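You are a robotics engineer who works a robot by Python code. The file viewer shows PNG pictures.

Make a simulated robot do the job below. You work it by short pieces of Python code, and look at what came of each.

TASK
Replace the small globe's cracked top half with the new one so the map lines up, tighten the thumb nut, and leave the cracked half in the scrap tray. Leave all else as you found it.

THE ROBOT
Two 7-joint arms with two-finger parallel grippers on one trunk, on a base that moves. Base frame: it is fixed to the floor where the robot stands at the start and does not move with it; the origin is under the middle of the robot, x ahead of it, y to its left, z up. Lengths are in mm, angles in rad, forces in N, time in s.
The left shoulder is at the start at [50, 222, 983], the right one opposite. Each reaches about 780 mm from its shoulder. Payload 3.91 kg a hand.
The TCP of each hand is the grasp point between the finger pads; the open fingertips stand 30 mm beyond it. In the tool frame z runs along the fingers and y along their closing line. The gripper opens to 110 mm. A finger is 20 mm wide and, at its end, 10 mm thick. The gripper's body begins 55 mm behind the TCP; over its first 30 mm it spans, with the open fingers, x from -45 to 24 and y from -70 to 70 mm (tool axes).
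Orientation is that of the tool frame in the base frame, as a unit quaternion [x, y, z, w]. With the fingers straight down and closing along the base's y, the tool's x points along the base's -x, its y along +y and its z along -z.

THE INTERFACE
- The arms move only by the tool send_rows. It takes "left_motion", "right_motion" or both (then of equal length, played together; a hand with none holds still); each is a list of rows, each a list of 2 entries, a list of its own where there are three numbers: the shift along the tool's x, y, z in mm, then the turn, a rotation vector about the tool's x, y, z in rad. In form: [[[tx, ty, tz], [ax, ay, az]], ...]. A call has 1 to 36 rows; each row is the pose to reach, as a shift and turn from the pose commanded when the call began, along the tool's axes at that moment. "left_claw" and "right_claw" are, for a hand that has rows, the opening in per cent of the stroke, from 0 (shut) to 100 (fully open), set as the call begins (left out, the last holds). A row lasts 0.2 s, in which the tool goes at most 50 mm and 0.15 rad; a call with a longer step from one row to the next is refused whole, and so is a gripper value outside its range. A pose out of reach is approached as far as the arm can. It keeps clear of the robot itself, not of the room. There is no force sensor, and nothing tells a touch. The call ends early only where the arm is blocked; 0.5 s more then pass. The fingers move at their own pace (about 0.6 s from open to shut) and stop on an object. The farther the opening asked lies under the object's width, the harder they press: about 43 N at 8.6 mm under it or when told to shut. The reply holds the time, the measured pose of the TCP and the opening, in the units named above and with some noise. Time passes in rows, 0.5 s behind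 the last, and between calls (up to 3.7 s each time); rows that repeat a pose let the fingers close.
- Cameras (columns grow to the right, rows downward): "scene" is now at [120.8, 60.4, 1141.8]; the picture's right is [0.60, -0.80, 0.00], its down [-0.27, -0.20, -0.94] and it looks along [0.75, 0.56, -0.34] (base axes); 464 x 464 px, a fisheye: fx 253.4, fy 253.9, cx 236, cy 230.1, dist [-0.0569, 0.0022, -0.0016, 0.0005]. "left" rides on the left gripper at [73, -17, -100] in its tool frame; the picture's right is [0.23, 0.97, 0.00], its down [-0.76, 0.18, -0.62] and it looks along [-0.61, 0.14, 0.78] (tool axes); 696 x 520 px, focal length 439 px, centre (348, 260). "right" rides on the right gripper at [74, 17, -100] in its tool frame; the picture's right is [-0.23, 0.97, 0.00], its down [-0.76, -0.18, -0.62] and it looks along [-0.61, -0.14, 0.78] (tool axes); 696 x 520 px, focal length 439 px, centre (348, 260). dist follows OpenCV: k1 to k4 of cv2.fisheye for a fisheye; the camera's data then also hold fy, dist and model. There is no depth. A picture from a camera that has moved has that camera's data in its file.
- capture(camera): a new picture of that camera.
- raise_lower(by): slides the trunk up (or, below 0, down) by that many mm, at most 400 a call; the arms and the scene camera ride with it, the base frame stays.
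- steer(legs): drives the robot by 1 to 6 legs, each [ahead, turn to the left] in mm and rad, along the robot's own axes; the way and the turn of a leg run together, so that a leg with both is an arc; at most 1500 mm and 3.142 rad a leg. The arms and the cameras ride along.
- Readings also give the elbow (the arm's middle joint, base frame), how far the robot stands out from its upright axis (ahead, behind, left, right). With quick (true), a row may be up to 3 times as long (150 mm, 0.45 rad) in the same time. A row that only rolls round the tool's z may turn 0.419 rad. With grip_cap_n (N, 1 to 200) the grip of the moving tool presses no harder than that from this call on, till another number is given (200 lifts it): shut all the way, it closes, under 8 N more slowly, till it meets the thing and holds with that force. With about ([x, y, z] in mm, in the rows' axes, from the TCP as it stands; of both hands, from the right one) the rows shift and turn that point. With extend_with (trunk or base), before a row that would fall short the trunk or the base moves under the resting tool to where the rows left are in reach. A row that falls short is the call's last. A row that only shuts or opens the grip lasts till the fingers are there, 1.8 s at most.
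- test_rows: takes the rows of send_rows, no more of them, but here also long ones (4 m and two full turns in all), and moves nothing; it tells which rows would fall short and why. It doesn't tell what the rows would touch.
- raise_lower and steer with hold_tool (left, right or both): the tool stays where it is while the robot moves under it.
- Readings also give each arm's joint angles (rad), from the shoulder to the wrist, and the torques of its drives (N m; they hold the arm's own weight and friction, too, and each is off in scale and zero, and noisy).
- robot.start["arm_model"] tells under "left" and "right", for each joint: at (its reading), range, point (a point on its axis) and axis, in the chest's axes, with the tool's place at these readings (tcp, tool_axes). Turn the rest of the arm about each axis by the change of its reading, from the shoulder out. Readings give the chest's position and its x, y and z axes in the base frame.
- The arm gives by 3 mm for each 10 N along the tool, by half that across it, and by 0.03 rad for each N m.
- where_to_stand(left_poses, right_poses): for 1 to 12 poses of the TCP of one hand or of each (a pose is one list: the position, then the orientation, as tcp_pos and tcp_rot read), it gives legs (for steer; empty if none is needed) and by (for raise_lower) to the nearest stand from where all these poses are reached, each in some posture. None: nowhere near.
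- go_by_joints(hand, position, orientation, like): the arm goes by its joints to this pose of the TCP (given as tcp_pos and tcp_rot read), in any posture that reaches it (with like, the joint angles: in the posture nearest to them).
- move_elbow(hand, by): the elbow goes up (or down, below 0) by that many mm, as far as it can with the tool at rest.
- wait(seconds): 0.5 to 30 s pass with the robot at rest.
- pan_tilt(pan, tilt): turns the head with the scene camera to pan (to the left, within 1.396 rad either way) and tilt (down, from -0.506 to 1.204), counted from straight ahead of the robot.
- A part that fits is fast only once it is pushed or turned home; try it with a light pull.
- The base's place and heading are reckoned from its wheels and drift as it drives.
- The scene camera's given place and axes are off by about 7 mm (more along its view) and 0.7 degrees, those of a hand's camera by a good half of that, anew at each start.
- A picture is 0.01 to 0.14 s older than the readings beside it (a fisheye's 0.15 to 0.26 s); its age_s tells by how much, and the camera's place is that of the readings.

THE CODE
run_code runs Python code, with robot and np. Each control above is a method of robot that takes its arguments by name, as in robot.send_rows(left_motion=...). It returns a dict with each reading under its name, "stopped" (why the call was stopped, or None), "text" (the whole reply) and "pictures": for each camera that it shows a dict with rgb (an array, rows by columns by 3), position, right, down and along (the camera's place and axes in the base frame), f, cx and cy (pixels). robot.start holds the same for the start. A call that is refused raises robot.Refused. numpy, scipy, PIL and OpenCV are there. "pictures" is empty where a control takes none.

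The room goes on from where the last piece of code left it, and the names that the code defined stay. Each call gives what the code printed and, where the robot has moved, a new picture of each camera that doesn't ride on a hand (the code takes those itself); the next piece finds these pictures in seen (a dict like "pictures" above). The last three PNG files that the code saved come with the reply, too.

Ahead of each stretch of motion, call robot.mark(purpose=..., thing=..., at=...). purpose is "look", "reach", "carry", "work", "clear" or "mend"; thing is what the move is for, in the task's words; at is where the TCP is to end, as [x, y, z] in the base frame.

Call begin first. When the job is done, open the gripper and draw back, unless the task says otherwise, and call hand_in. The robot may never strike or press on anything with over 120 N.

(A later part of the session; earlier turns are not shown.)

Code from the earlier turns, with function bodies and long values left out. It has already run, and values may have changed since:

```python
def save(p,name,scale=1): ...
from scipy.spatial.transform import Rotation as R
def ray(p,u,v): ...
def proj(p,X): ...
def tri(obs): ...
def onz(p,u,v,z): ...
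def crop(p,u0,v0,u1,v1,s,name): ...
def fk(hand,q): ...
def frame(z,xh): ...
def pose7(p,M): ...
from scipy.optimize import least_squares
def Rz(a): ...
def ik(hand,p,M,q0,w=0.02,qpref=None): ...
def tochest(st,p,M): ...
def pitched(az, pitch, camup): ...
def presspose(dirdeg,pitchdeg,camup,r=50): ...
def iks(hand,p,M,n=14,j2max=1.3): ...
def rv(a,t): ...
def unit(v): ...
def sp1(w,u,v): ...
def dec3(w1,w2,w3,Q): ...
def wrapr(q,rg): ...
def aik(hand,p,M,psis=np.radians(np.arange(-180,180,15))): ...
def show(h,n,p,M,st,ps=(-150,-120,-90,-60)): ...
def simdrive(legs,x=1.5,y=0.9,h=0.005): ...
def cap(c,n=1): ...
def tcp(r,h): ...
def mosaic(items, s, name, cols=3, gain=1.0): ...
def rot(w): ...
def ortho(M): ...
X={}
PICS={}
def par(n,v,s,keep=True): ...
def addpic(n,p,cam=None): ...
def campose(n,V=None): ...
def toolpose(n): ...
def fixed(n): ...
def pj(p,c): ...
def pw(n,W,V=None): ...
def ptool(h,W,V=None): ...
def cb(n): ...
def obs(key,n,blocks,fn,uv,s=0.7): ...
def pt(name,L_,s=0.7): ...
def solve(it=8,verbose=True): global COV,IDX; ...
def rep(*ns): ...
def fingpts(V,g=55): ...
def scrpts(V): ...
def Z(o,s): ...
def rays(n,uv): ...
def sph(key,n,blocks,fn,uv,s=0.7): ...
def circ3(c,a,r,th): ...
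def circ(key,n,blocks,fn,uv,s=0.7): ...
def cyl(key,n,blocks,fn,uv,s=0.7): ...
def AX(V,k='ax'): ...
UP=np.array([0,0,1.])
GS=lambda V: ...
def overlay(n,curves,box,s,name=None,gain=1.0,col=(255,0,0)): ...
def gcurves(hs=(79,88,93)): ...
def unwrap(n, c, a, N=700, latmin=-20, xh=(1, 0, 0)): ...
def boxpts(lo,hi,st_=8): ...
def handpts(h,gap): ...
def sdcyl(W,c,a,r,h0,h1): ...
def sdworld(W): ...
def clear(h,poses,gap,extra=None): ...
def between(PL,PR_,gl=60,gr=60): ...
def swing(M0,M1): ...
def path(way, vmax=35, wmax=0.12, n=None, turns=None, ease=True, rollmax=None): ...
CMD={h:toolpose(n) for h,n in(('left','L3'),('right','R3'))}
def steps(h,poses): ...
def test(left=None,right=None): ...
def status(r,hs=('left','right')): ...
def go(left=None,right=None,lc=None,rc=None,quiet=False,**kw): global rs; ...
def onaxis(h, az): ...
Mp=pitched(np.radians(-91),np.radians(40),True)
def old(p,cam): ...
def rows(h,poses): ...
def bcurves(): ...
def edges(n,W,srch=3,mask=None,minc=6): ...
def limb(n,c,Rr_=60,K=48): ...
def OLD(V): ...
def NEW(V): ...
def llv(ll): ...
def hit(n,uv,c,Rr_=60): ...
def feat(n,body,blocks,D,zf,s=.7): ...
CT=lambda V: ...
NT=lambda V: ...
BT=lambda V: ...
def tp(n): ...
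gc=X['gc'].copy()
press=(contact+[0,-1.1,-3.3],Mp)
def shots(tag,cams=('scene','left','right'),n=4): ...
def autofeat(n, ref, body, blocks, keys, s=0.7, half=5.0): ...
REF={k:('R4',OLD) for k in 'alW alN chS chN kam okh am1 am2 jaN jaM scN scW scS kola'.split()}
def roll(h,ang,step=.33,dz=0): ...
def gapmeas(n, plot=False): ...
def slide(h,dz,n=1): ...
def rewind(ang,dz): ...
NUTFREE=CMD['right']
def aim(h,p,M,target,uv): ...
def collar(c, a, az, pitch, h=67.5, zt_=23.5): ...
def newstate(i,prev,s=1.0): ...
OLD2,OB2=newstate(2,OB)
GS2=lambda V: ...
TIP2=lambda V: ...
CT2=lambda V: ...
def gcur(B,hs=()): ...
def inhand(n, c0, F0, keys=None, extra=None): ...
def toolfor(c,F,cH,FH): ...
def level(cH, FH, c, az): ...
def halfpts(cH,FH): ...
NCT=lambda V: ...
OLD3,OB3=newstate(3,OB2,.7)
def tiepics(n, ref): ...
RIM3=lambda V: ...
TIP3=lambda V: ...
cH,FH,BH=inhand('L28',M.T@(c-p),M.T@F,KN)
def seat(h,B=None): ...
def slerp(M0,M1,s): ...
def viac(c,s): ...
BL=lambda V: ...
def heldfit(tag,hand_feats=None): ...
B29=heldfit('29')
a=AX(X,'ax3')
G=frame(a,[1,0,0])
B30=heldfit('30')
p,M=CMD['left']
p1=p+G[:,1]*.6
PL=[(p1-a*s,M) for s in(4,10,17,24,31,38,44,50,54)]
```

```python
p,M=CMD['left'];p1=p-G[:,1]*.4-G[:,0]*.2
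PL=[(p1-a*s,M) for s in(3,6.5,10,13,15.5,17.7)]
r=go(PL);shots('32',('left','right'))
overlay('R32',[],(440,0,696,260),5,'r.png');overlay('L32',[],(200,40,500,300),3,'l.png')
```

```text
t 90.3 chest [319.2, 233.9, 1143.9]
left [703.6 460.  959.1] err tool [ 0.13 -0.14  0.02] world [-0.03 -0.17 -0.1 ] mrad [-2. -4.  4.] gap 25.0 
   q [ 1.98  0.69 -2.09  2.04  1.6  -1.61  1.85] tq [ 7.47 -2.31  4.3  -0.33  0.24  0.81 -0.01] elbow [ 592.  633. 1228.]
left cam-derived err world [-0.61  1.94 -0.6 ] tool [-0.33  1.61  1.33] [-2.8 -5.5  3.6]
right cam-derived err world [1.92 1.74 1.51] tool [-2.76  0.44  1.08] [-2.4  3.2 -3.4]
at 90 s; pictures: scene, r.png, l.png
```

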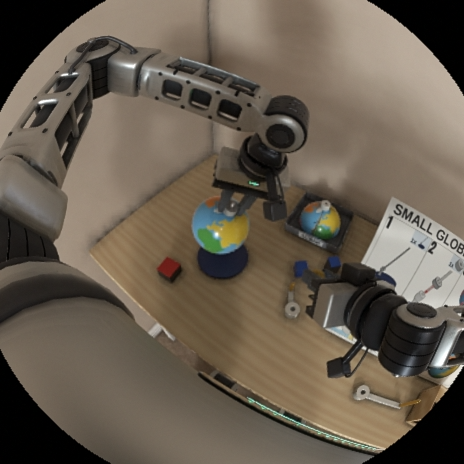

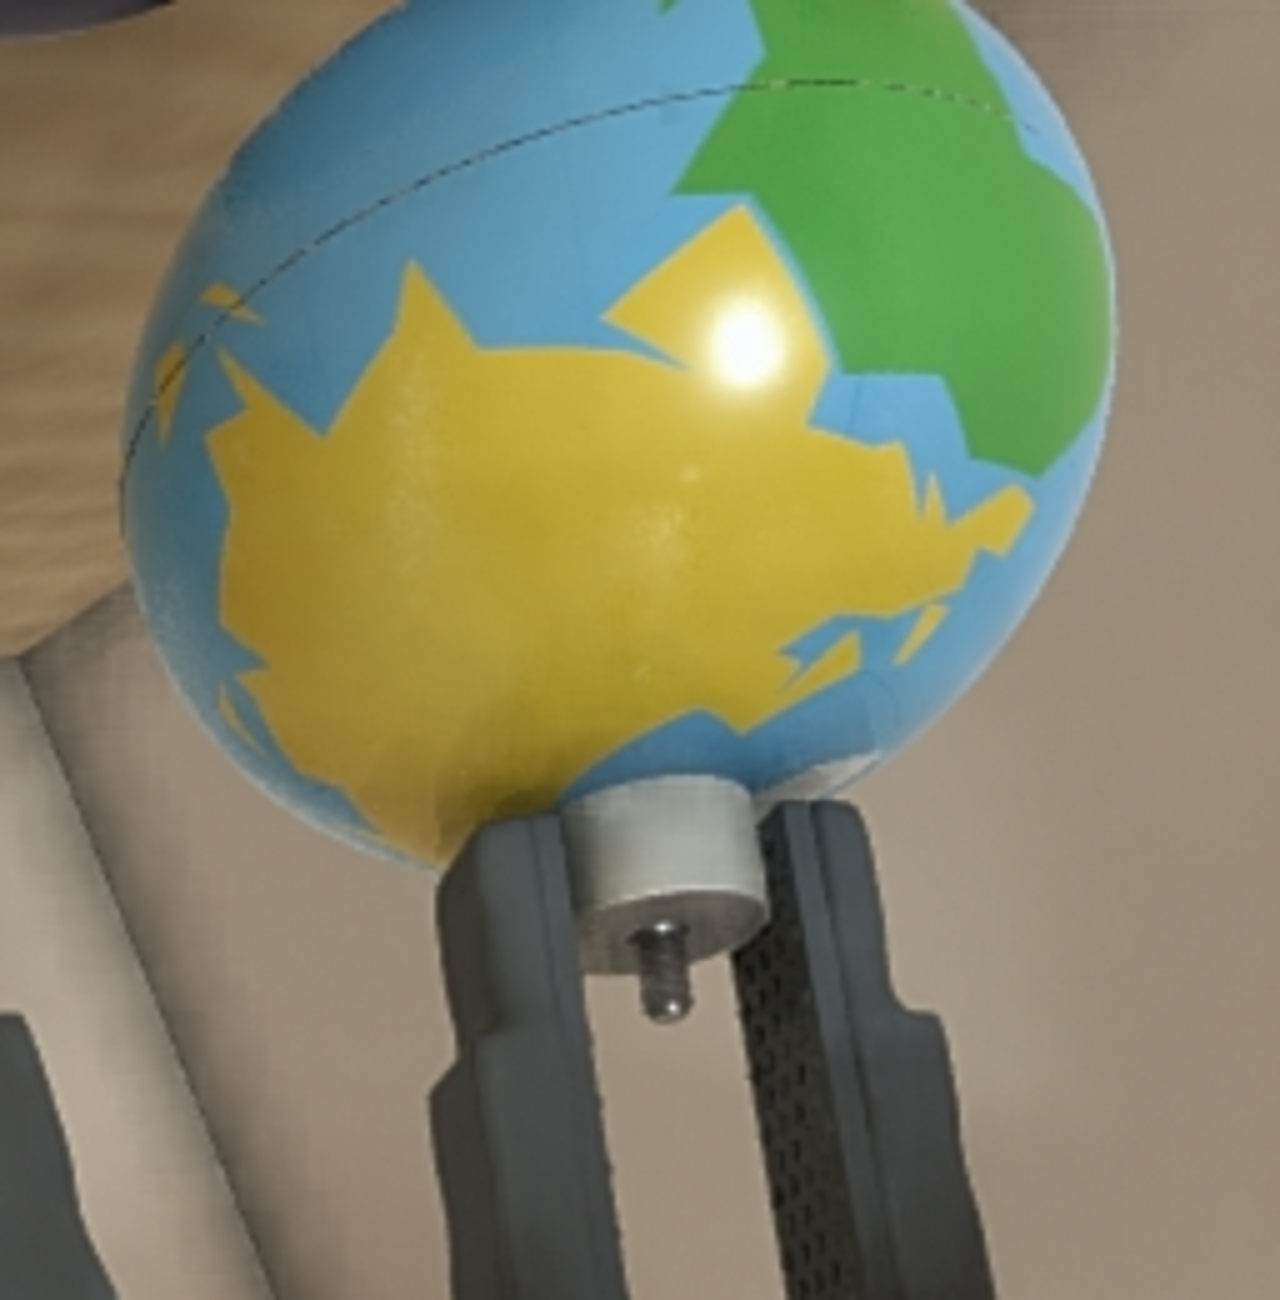

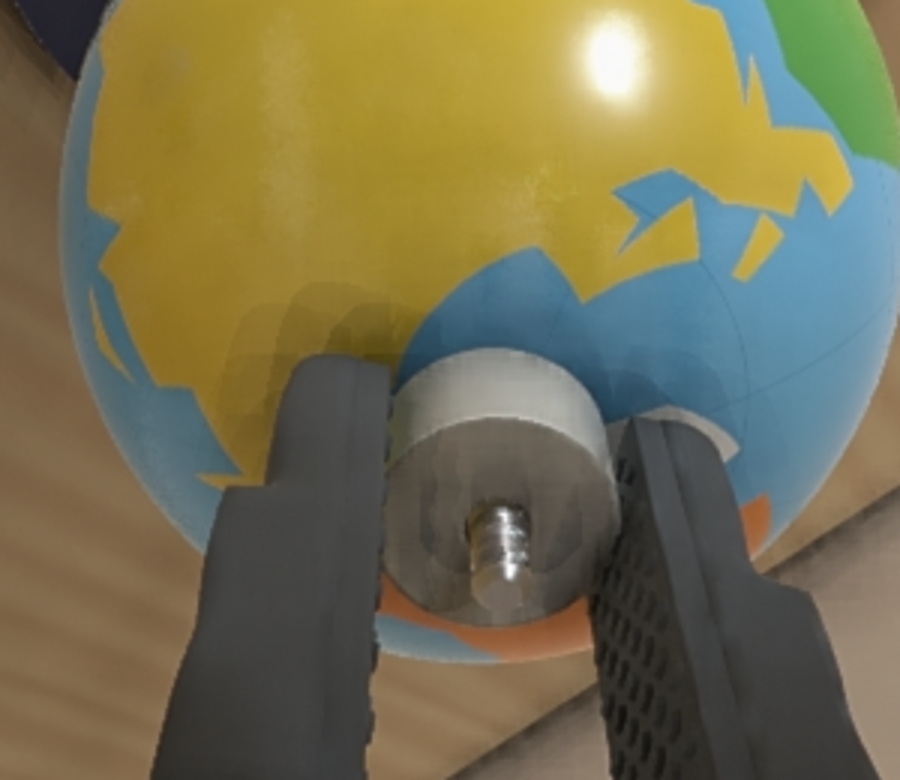

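```python
robot.mark(purpose="clear",thing="new top half",at=[float(x) for x in CMD['left'][0]+a*30])
r=go([CMD['left']],lc=36);shots('33',('left','right'))
overlay('R33',[],(440,0,696,260),5,'r.png');overlay('L33',[],(200,40,500,300),3,'l.png')
```

```text
t 90.9 chest [319.3, 233.1, 1142.9]
left [702.4 459.1 957.1] err tool [ 2.05 -0.8   1.48] world [-1.23 -1.07 -2.1 ] mrad [-2. -4.  4.] gap 40.0 
   q [ 1.97  0.69 -2.09  2.04  1.6  -1.61  1.85] tq [ 9.84 -1.4   4.77 -0.74 -0.13 -0.25 -0.05] elbow [ 591.  632. 1230.]
left cam-derived err world [-0.88  0.66 -1.91] tool [0.84 0.37 2.  ] [-0.2 -4.5  3. ]
right cam-derived err world [2.12 1.52 1.34] tool [-2.69  0.12  1.16] [-2.6  3.7 -2.8]
at 91 s; pictures: scene, r.png, l.png
```

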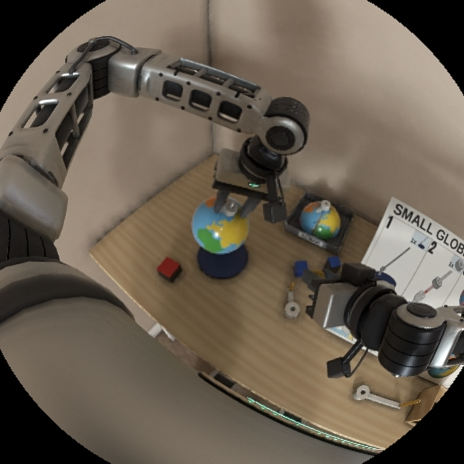

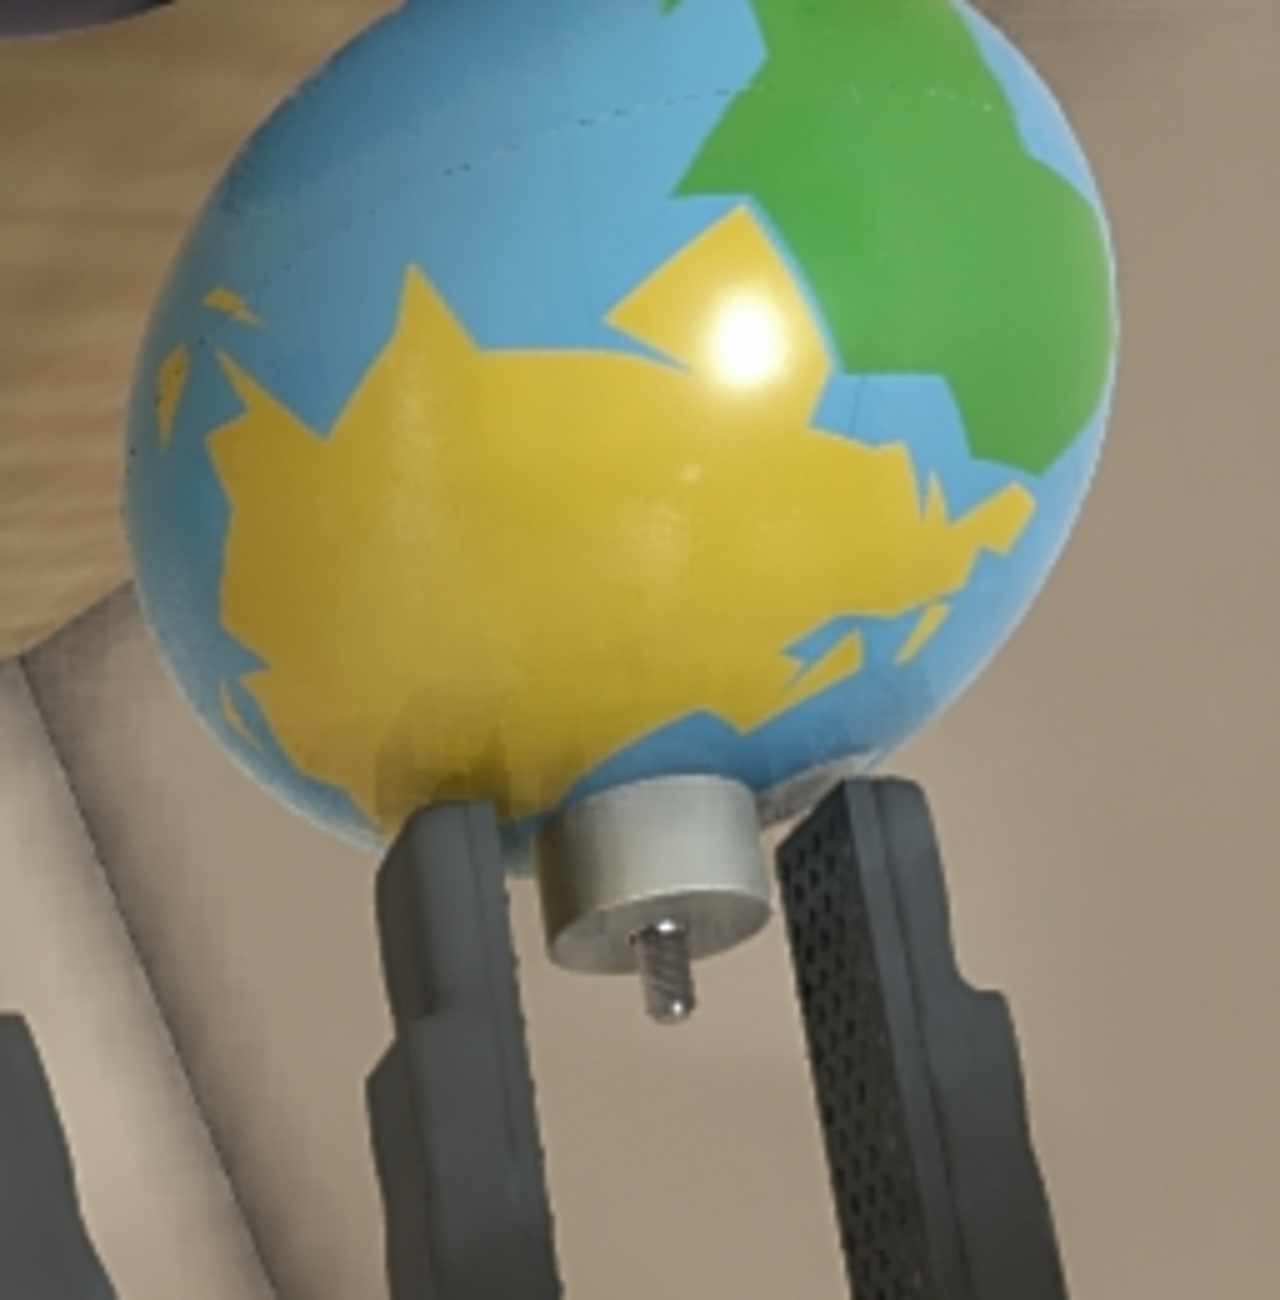

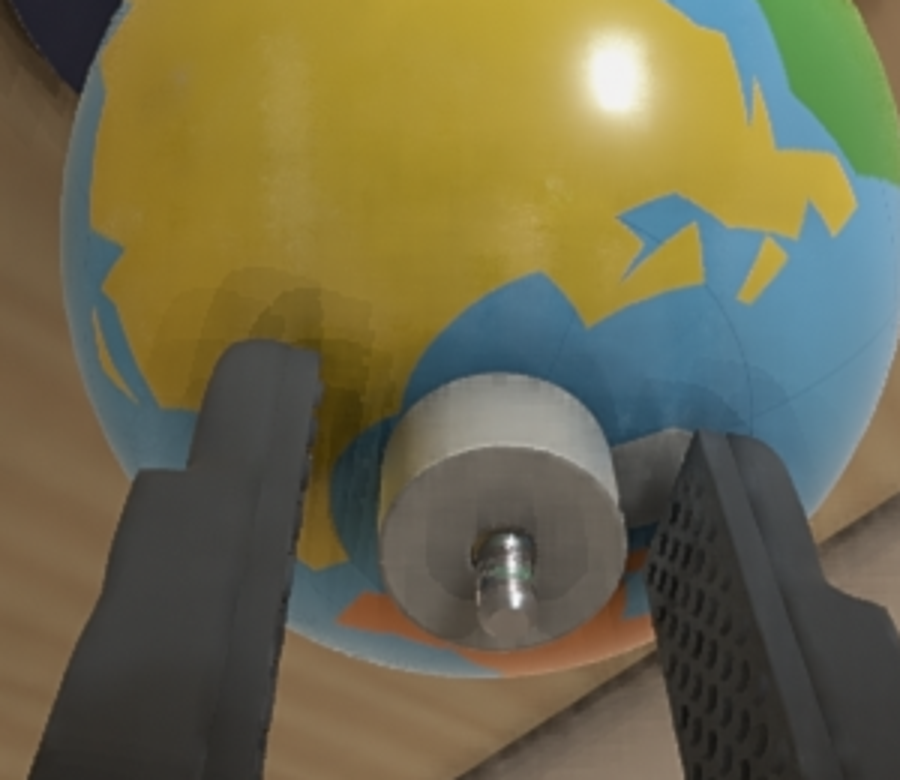

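```python
def tilecmp(ns,box,s,name,cols=None):
    mosaic([(PICS[n],box[0],box[1],box[2]-box[0],box[3]-box[1]) for n in ns],s,name,cols or len(ns),1.2)
tilecmp(['R13','R33'],(300,150,410,260),7,'c1.png')
CMD['left']=(CMD['left'][0]+[-.6,.6,-1.5],CMD['left'][1]@rot([-.001,-.004,.003]))
CMD['right']=tp('R31')
a=AX(X,'ax3');dg=X['gc3']-gc;dg[2]=0
press2=(press[0]+dg+[-.7,0,1.5],Mp);c2=press2[0]+[0,1,9]
p,M=CMD['left']
wl=[CMD['left'],(p+a*34,M),(np.array([704,545,1012.]),frame([0.02,-.05,-1],[-.55,-.83,0])),(np.array([705,610,905.]),pitched(np.radians(-91),np.radians(54),True)@rot([0,0,.1])),(c2+[0,18,28],Mp),(c2+[0,1,6],Mp)]
PL=path(wl,n=27)+[(c2+[0,0,1],Mp),(c2+[0,-.3,-3],Mp),(c2+[0,-.7,-6.5],Mp),press2]
def onax3(h,M0):
    a=AX(X,'ax3');return X['gc3']+a*h,swing(M0,frame(-a,[1,0,0]))
NP=onax3(128,NUTFREE[1])
wr=[CMD['right'],(np.array([662,300,975.]),slerp(CMD['right'][1],NP[1],.35)),(np.array([688,395,1010.]),slerp(CMD['right'][1],NP[1],.85)),onax3(140,NUTFREE[1]),NP]
full=path(wr,n=200,ease=False);w=np.r_[np.linspace(.05,.5,9),np.linspace(.6,1.5,10),np.linspace(1.5,.3,12)];idx=(np.cumsum(w)/w.sum()*200).round().astype(int)-1
PRr=[full[max(i,0)] for i in idx]
print(len(PL),len(PRr),steps('left',PL),clear('left',PL[2:-3],40),steps('right',PRr),clear('right',PRr,25),between(PL,PRr,40,25))
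print([round(float((p-190*M[:,2])[1])) for p,M in PL])
test(PL,PRr)
```

```text
31 31 (np.float64(24.2), 0.098) {'f.globe': 16, 'f.nut': 6, 'f.table': 12, 'b.globe': 22, 'b.table': 40, 'b.wall': 38} (np.float64(16.9), 0.056) {'f.globe': 39, 'f.nut': 5} 44
[380, 372, 372, 382, 401, 425, 454, 484, 513, 538, 559, 578, 597, 616, 635, 653, 671, 687, 701, 713, 722, 729, 732, 729, 721, 711, 706, 705, 704, 704, 704]
every row is in reach
at 91 s; pictures: scene, c1.png
```

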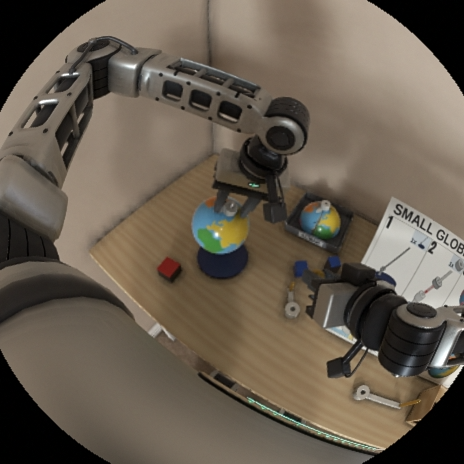

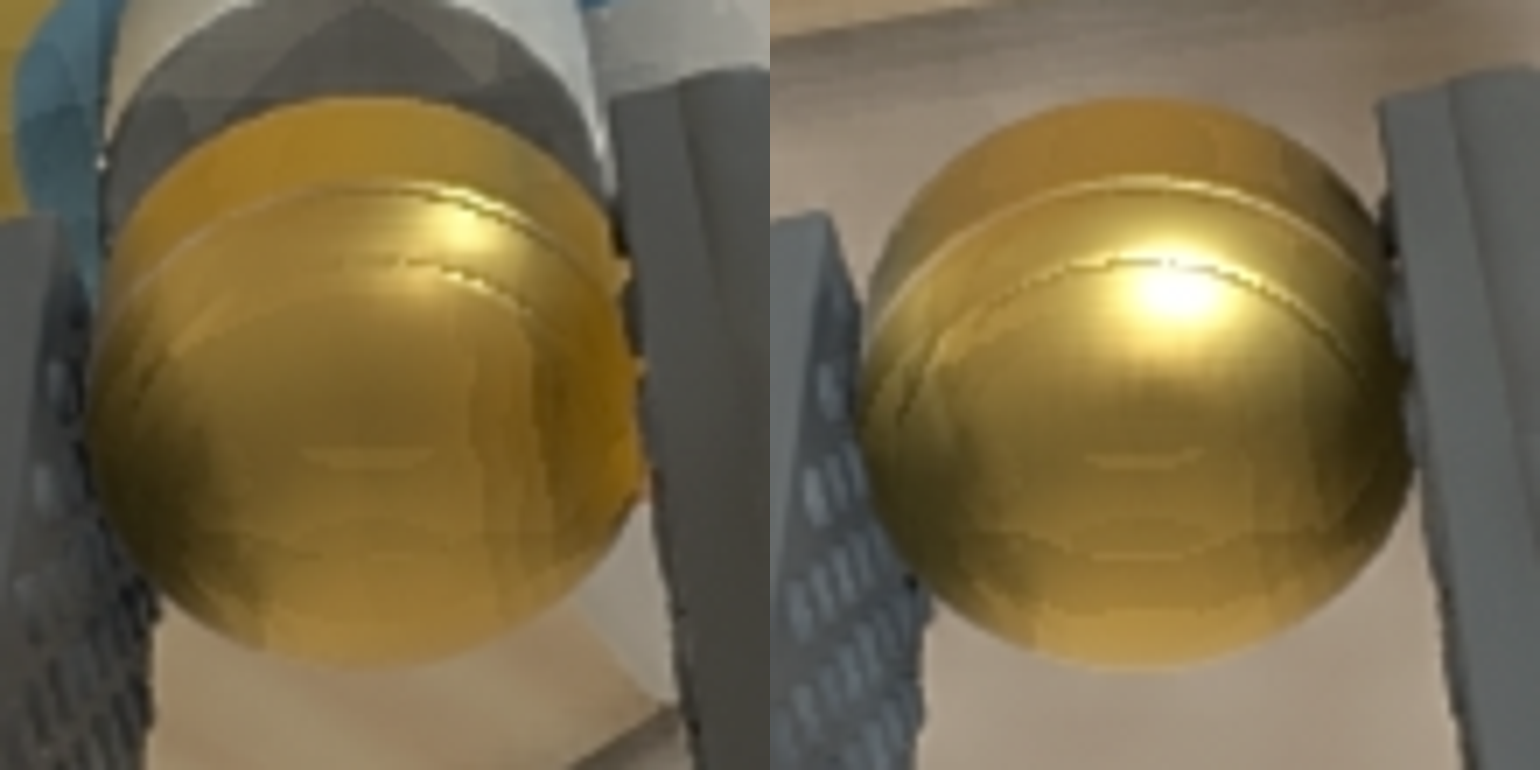

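```python
robot.mark(purpose="carry",thing="thumb nut",at=[float(x) for x in onax3(112,NUTFREE[1])[0]])
r=go(PL,PRr,lc=34);shots('34')
overlay('L34',[],(0,0,696,400),2,'l.png',1.5);overlay('R34',gcur(OLD3)+[TIP3(X)[None]],(200,0,500,270),4,'r.png')
```

```text
t 98.1 chest [317.3, 234.0, 1140.6]
left [706.9 557.3 799.5] err tool [ 7.19 -1.18 -4.94] world [ 1.17 -0.86  8.68] mrad [-4. 17. -1.] gap 37.2 
   q [ 1.22  1.21 -1.88  1.37  2.63 -1.07  1.11] tq [ 2.85  1.18  0.39 -0.96 -1.32  1.99 -0.1 ] elbow [ 481.  726. 1091.]
right [702.3 446.6 992.2] err tool [1.35 0.86 1.16] world [-1.39 -0.24 -1.39] mrad [3. 2. 2.] gap 24.9 
   q [ 1.7  -0.18 -1.63  1.3  -1.4   1.12 -2.73] tq [12.99  0.47  5.19 -1.48  0.03 -0.65 -0.02] elbow [ 656.   88. 1174.]
left cam-derived err world [ 1.55 -0.48  8.95] tool [ 7.25 -1.53 -5.28] [-4.6 18.6 -1.3]
right cam-derived err world [-1.79 -0.85 -0.98] tool [1.89 1.02 0.54] [ 2.2 -0.5  2.4]
at 98 s; pictures: scene, l.png, r.png
```

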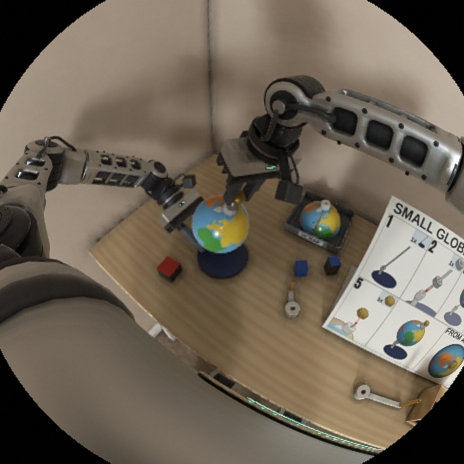

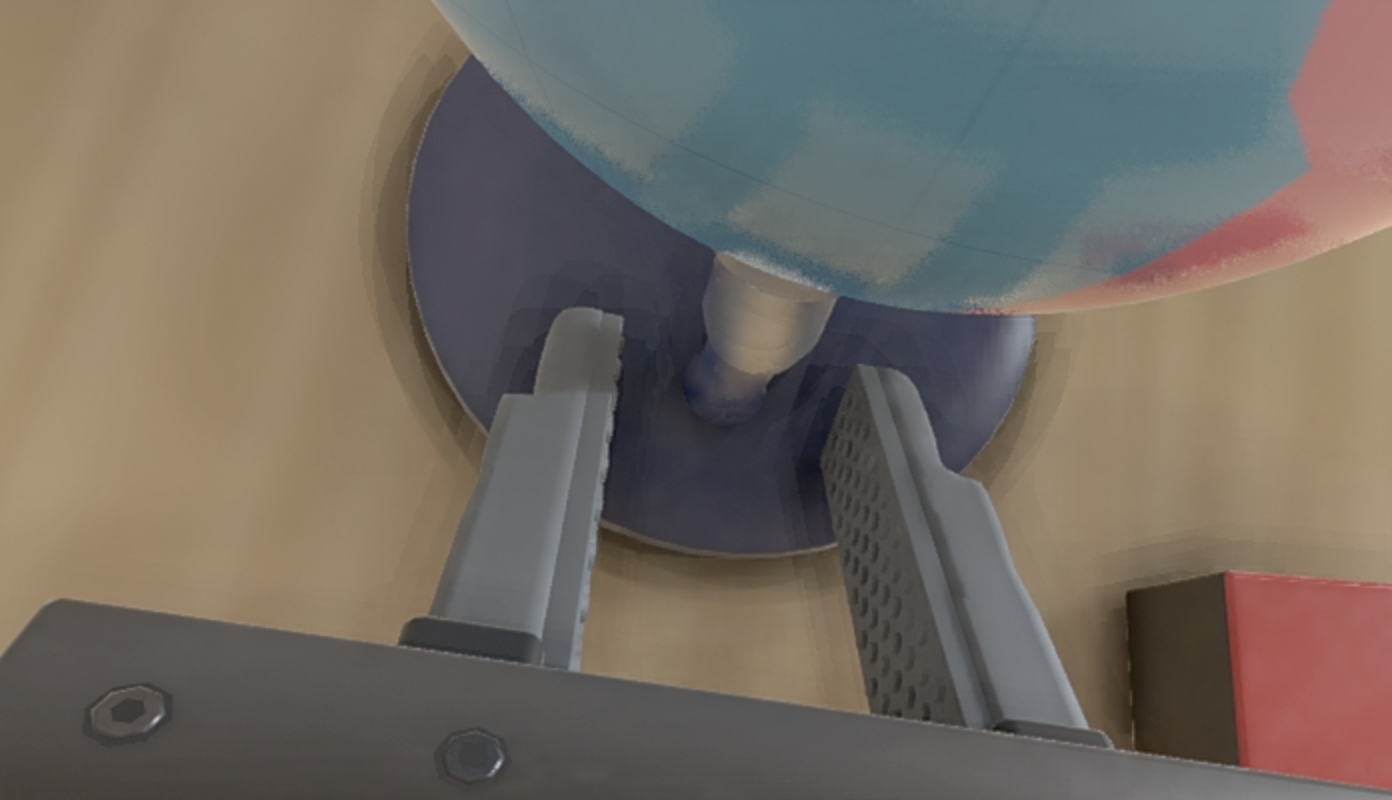

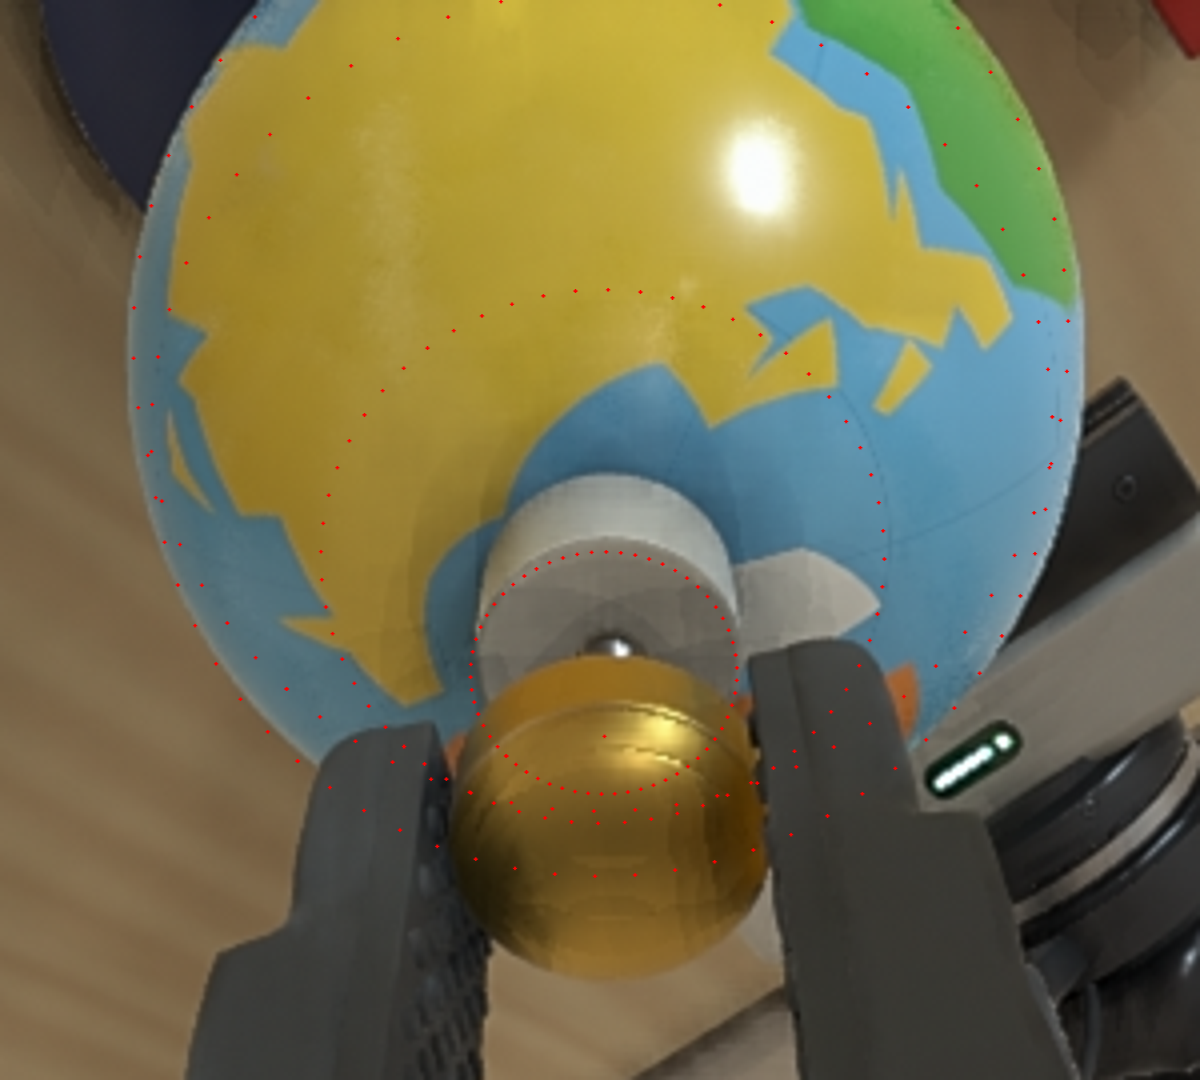

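```python
OLD4,OB4=newstate(4,OB3,.7)
def globefit(n,B,blocks,keys,limbmask):
    print(autofeat(n,REF,B,blocks,keys));solve(2,False);c,F=B(X)
    sph('gs',n,blocks+['Rs'],lambda V:(B(V)[0],V['Rs'][0]),edges(n,limb(n,c),3,limbmask),1.0)
    W=circ3(c+F[:,2]*X['col'][1],F[:,2],X['col'][0],np.linspace(0,2*np.pi,49));q=pw(n,W)
    circ('ctop',n,blocks+['col'],lambda V:(B(V)[0]+B(V)[1][:,2]*V['col'][1],B(V)[1][:,2],V['col'][0]),edges(n,W,1.5,lambda u,v:v<q[:,1].min()+16),.8)
    solve(3)
KK=['scN','scW','scS','kola','bal','spa','eng','sco','jaN','jaM','am1','am2','kam']
globefit('R34',OLD4,OB4,KK+['grn','okh'],lambda u,v:v<150 and not(u>460 and v>95))
def nutfit(n,z0):
    def model(x):
        c=x[:3];return [circ3(c,UP,X['nut'][0],np.linspace(0,2*np.pi,181)),circ3(c-UP*(X['nut'][2]-X['nut'][1]),UP,X['nut'][0],np.linspace(0,2*np.pi,181))]
    x=np.array([0,0,z0]);p,M=tp(n)
    for it in range(3):
        cs=model(x);obs_=[]
        for j,cv in enumerate(cs):
            W=cv[::4]@M.T+p;q=pw(n,W);vm=q[:,1].mean()
            obs_.append(edges(n,W,2.5 if it==0 else 1.5,(lambda u,v:v<q[:,1].min()+17) if j==0 else (lambda u,v:v>q[:,1].max()-24 or v<q[:,1].min()+12),4))
        def res(x):
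            o=[]
            for cv,uv in zip(model(x),obs_):
                q=pw(n,cv@M.T+p);m=(q[1:]+q[:-1])/2;t=q[1:]-q[:-1];t/=np.linalg.norm(t,axis=1)[:,None];i=np.argmin(((uv[:,None]-m[None])**2).sum(2),1);e=uv-m[i];o+=list(e[:,0]*t[i,1]-e[:,1]*t[i,0])
            return np.array(o)
        s=least_squares(res,x,loss='soft_l1',f_scale=.4);x=s.x
    return x,round(float(np.sqrt((s.fun**2).mean())),2)
globefit('R12',OLD2,OB2,['scN','scW','scS','kola','bal','jaN','am1','am2','kam'],lambda u,v:v<150 and not(u>470 and v>100))
for n,B,z0 in(('R5',OLD,29.5),('R12',OLD2,28.8),('R34',OLD4,29.7)):
    x,e=nutfit(n,z0);p,M=tp(n);c,F=B(X);ct=M.T@(c-p);at=M.T@F[:,2];h=(x-ct)@at
    print(n,'nut in tool',x,e,'height',round(h,2),'spindle at tip',ct+at*85,'axis',at*100,'offset',(ct+at*min(h,85)-x)[:2])
```

```text
['scN', 'scW', 'scS', 'kola', 'bal', 'spa', 'eng', 'sco', 'jaN', 'jaM', 'am1', 'am2', 'kam', 'okh']
big residuals {'bc-x@R3': 1.6, 'bc-y@R3': 2.0, 'OLD2alN@L20': 1.9}
['scN', 'scW', 'scS', 'kola', 'bal', 'jaN', 'am1', 'am2', 'kam']
big residuals {'bc-x@R3': 1.6, 'bc-y@R3': 2.0, 'OLD2alN@L20': 2.0}
R5 nut in tool [ 1.67  0.42 25.58] 0.34 height 81.15 spindle at tip [ 0.76  0.22 21.73] axis [   0.07    0.31 -100.  ] offset [-0.91 -0.21]
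R12 nut in tool [ 1.36  0.22 25.39] 0.42 height 82.59 spindle at tip [ 0.95 -0.14 22.98] axis [   0.14   -0.38 -100.  ] offset [-0.41 -0.35]
R34 nut in tool [ 2.05  0.17 25.08] 0.49 height 102.25 spindle at tip [-0.69 -0.2  42.34] axis [  -0.13   -0.32 -100.  ] offset [-2.74 -0.38]
at 98 s; pictures: none, as the robot has not moved
```

```python
p,M=CMD['right']
PRr=[(p+M@np.array([-1.9*f,-.35*f,s]),M) for f,s in((.5,3),(1,7.5),(1,11))]
r=go(right=PRr);shots('35',('right',))
globefit('R35',OLD4,OB4,KK+['okh'],lambda u,v:v<150 and not(u>460 and v>95))
globefit('R13',OLD2,OB2,['scN','scW','scS','kola','bal','jaN','am1','am2','kam'],lambda u,v:v<150 and not(u>470 and v>100))
for n,B in(('R12',OLD2),('R13',OLD2),('R35',OLD4)):
    p,M=tp(n);c,F=B(X);ct=M.T@(c-p);at=M.T@F[:,2];print(n,'tip in tool',ct+at*85,'axis',at*100,gapmeas(n))
tilecmp(['R13','R35'],(300,110,410,260),7,'c1.png')
```

```text
t 99.0 chest [317.3, 234.0, 1140.6]
right [704.8 451.3 983.9] err tool [ 1.21 -0.4  -0.32] world [-0.23 -1.28 -0.2 ] mrad [3. 2. 2.] gap 24.9 
   q [ 1.68 -0.21 -1.64  1.27 -1.41  1.11 -2.75] tq [13.22  1.01  5.03 -1.34 -0.03 -0.7   0.  ] elbow [ 657.   92. 1172.]
right cam-derived err world [ 0.25 -2.   -1.13] tool [ 1.89 -1.31  0.25] [ 2.4 -0.1  2. ]
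['scN', 'scW', 'scS', 'kola', 'bal', 'spa', 'eng', 'sco', 'jaN', 'jaM', 'am1', 'am2', 'kam', 'okh']
big residuals {'bc-x@R3': 1.6, 'bc-y@R3': 2.0, 'OLD2alN@L20': 2.0}
['scN', 'scW', 'scS', 'kola', 'bal', 'jaN', 'am1', 'am2', 'kam']
big residuals {'bc-x@R3': 1.7, 'bc-y@R3': 2.0, 'OLD2alN@L20': 2.0}
R12 tip in tool [ 0.93 -0.16 22.97] axis [   0.13   -0.42 -100.  ] (np.float64(28.5), np.float64(36.2), np.float64(7.7))
R13 tip in tool [ 1.23 -0.68 26.94] axis [  -0.53   -0.76 -100.  ] (np.float64(29.4), np.float64(40.65), np.float64(11.25))
R35 tip in tool [ 1.38  0.91 31.78] axis [  -0.09   -0.25 -100.  ] (np.float64(29.45), np.float64(45.4), np.float64(15.95))
at 99 s; pictures: scene, c1.png
```

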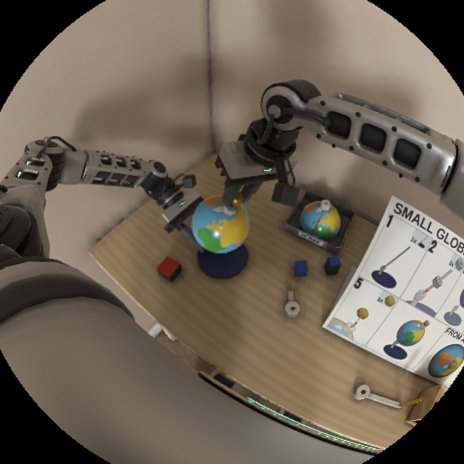

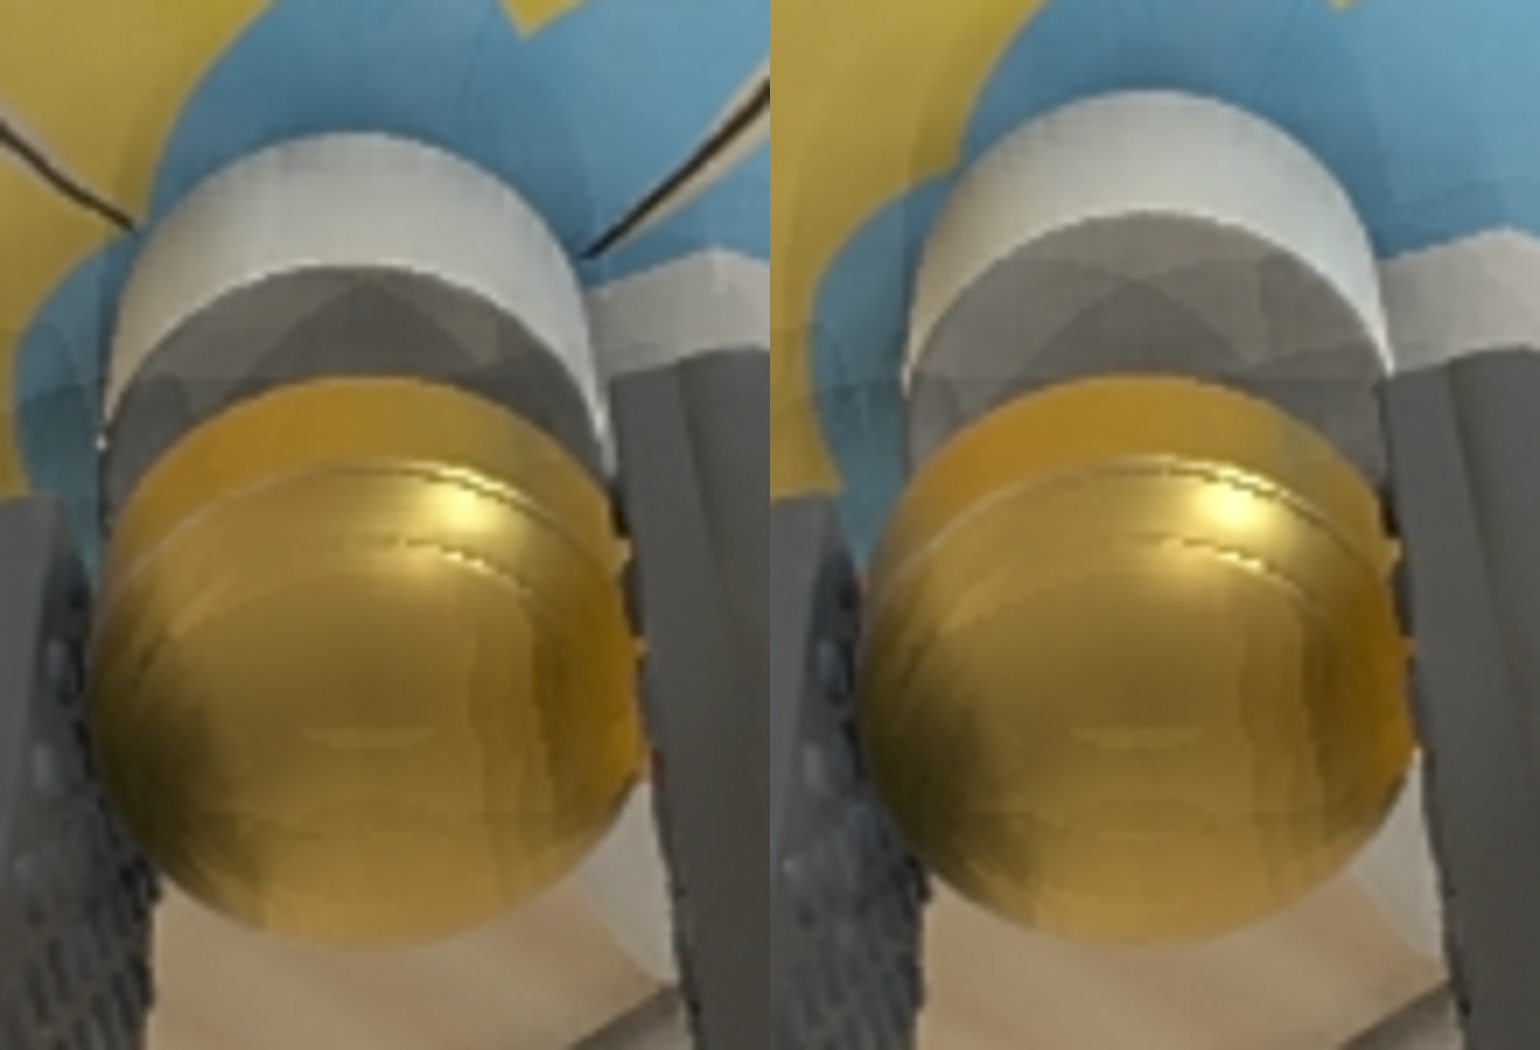

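```python
p,M=CMD['right']
PRr=[(p+M@np.array([.3*f,1.0*f,s]),M) for f,s in((1,2),(1,4.5),(1,6.5),(1,8.3),(1,9.8))]
r=go(right=PRr);shots('36',('right',));print(gapmeas('R36'))
tilecmp(['R12','R36'],(300,110,410,260),7,'c1.png')
```

```text
t 100.2 chest [317.2, 233.9, 1140.6]
right [703.8 454.8 976.6] err tool [ 1.16 -0.29 -2.05] world [-0.32 -1.87  1.42] mrad [1. 1. 2.] gap 24.9 
   q [ 1.67 -0.22 -1.65  1.25 -1.42  1.1  -2.75] tq [12.37  0.76  4.28 -1.19 -0.12 -0.42  0.01] elbow [ 652.   95. 1166.]
right cam-derived err world [ 1.99 -3.3   0.89] tool [ 1.38 -3.05 -2.1 ] [ 0.6 -0.1  1.9]
(np.float64(29.55), np.float64(38.05), np.float64(8.5))
at 100 s; pictures: scene, c1.png
```

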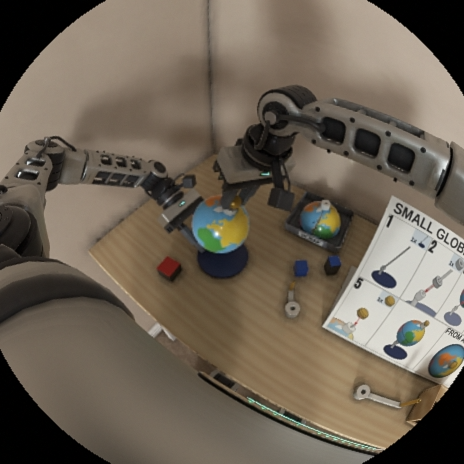

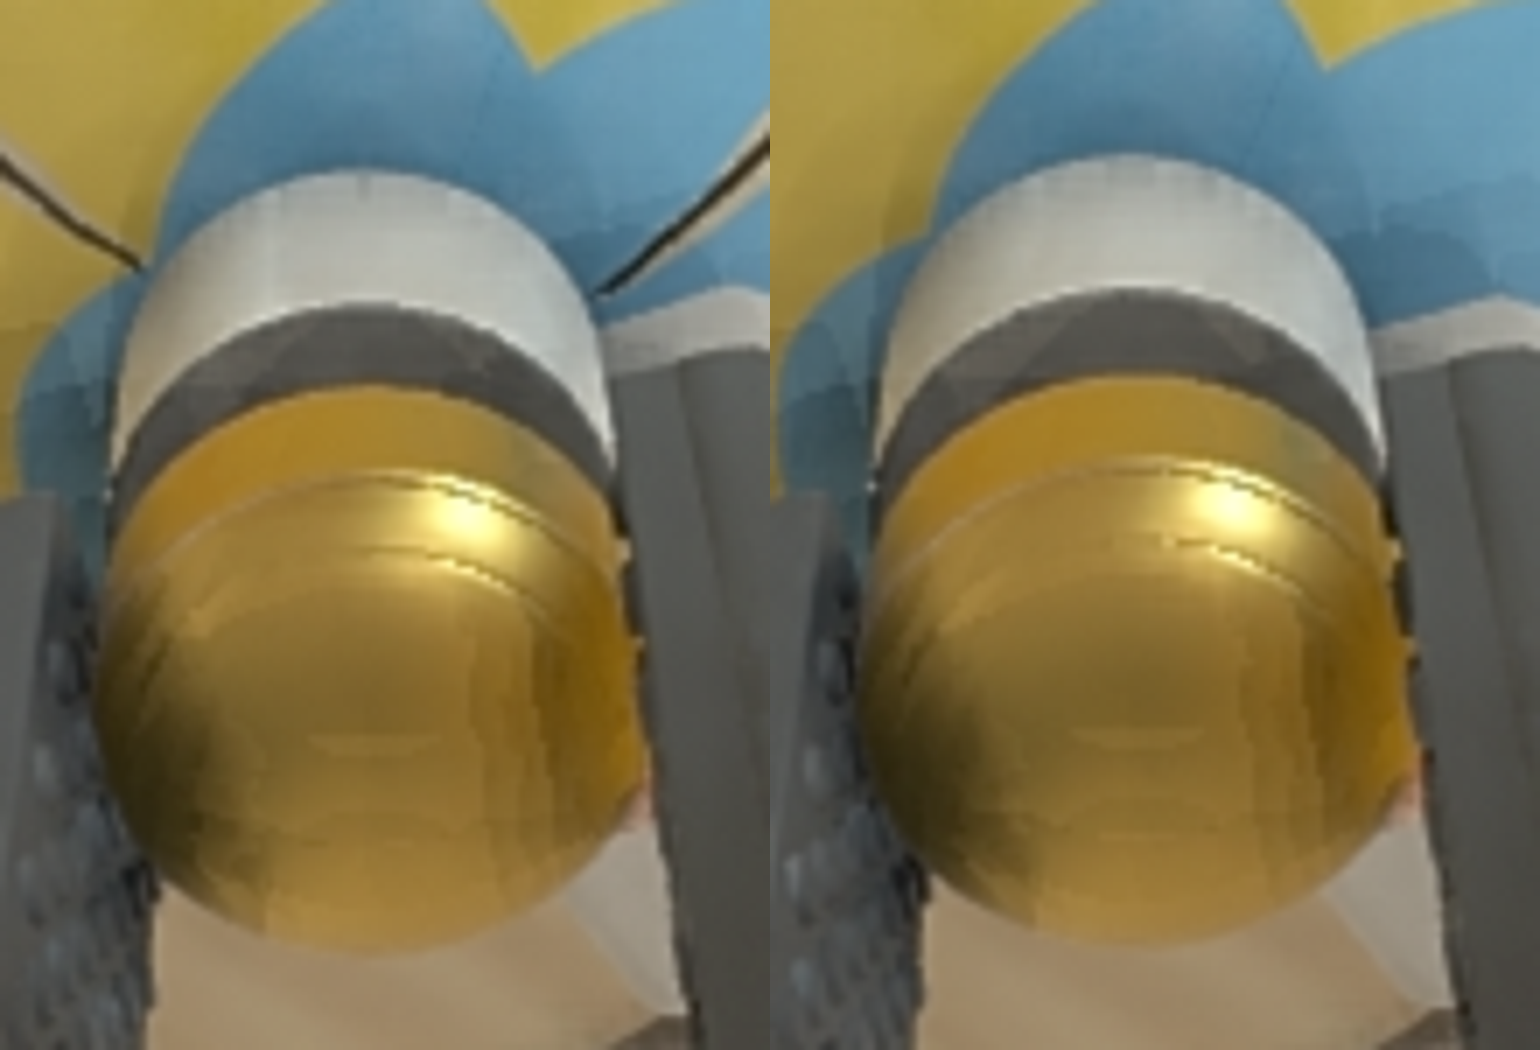

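```python
robot.mark(purpose="work",thing="thumb nut",at=[float(x) for x in CMD['right'][0]])
rr=roll('right',5.4,.36)
t=robot.test_rows(right_motion=rows('right',rr))['text'];print(t)
if t.startswith('every'):
    r=go(right=rr);shots('37',('right',));print(gapmeas('R37'))
    r=go(right=slide('right',-3.5));shots('38',('right',));print(gapmeas('R38'));status(r,['left'])
    tilecmp(['R37','R38'],(300,110,410,260),7,'c1.png')
```

```text
every row is in reach
t 103.8 chest [316.9, 232.6, 1141.1]
right [703.  456.4 974.6] err tool [0.03 1.22 0.42] world [-1.12 -0.27 -0.58] mrad [ 2. -4.  2.] gap 24.8 
   q [ 2.01 -0.32 -2.07  1.26 -0.8   0.76  2.45] tq [12.93  4.47  2.34 -4.3  -0.39 -0.61  0.08] elbow [ 623.  123. 1253.]
right cam-derived err world [-0.81 -3.   -1.59] tool [2.84 2.01 0.25] [ 1.8 -3.9  2.2]
(np.float64(29.65), np.float64(37.35), np.float64(7.7))
t 104.2 chest [317.2, 232.9, 1141.0]
right [703.  456.4 974.6] err tool [0.03 1.22 3.92] world [-1.08  1.12 -3.8 ] mrad [ 2.  0. -1.] gap 24.8 
   q [ 2.02 -0.32 -2.07  1.26 -0.8   0.76  2.46] tq [15.26  6.03  4.15 -4.93 -0.05 -0.48  0.03] elbow [ 624.  119. 1250.]
right cam-derived err world [-0.83 -1.67 -4.83] tool [2.88 2.1  3.75] [ 2.6 -2.4  2.4]
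(np.float64(29.6), np.float64(37.35), np.float64(7.75))
left [707.2 557.2 799.5] err tool [ 7.25 -1.48 -4.86] world [ 1.47 -0.96  8.68] mrad [-0. 19. -2.] gap 37.5 
   q [ 1.22  1.21 -1.88  1.37  2.63 -1.07  1.11] tq [ 3.38  1.38  0.05 -1.03 -1.54  1.91 -0.16] elbow [ 480.  729. 1094.]
at 104 s; pictures: scene, c1.png
```

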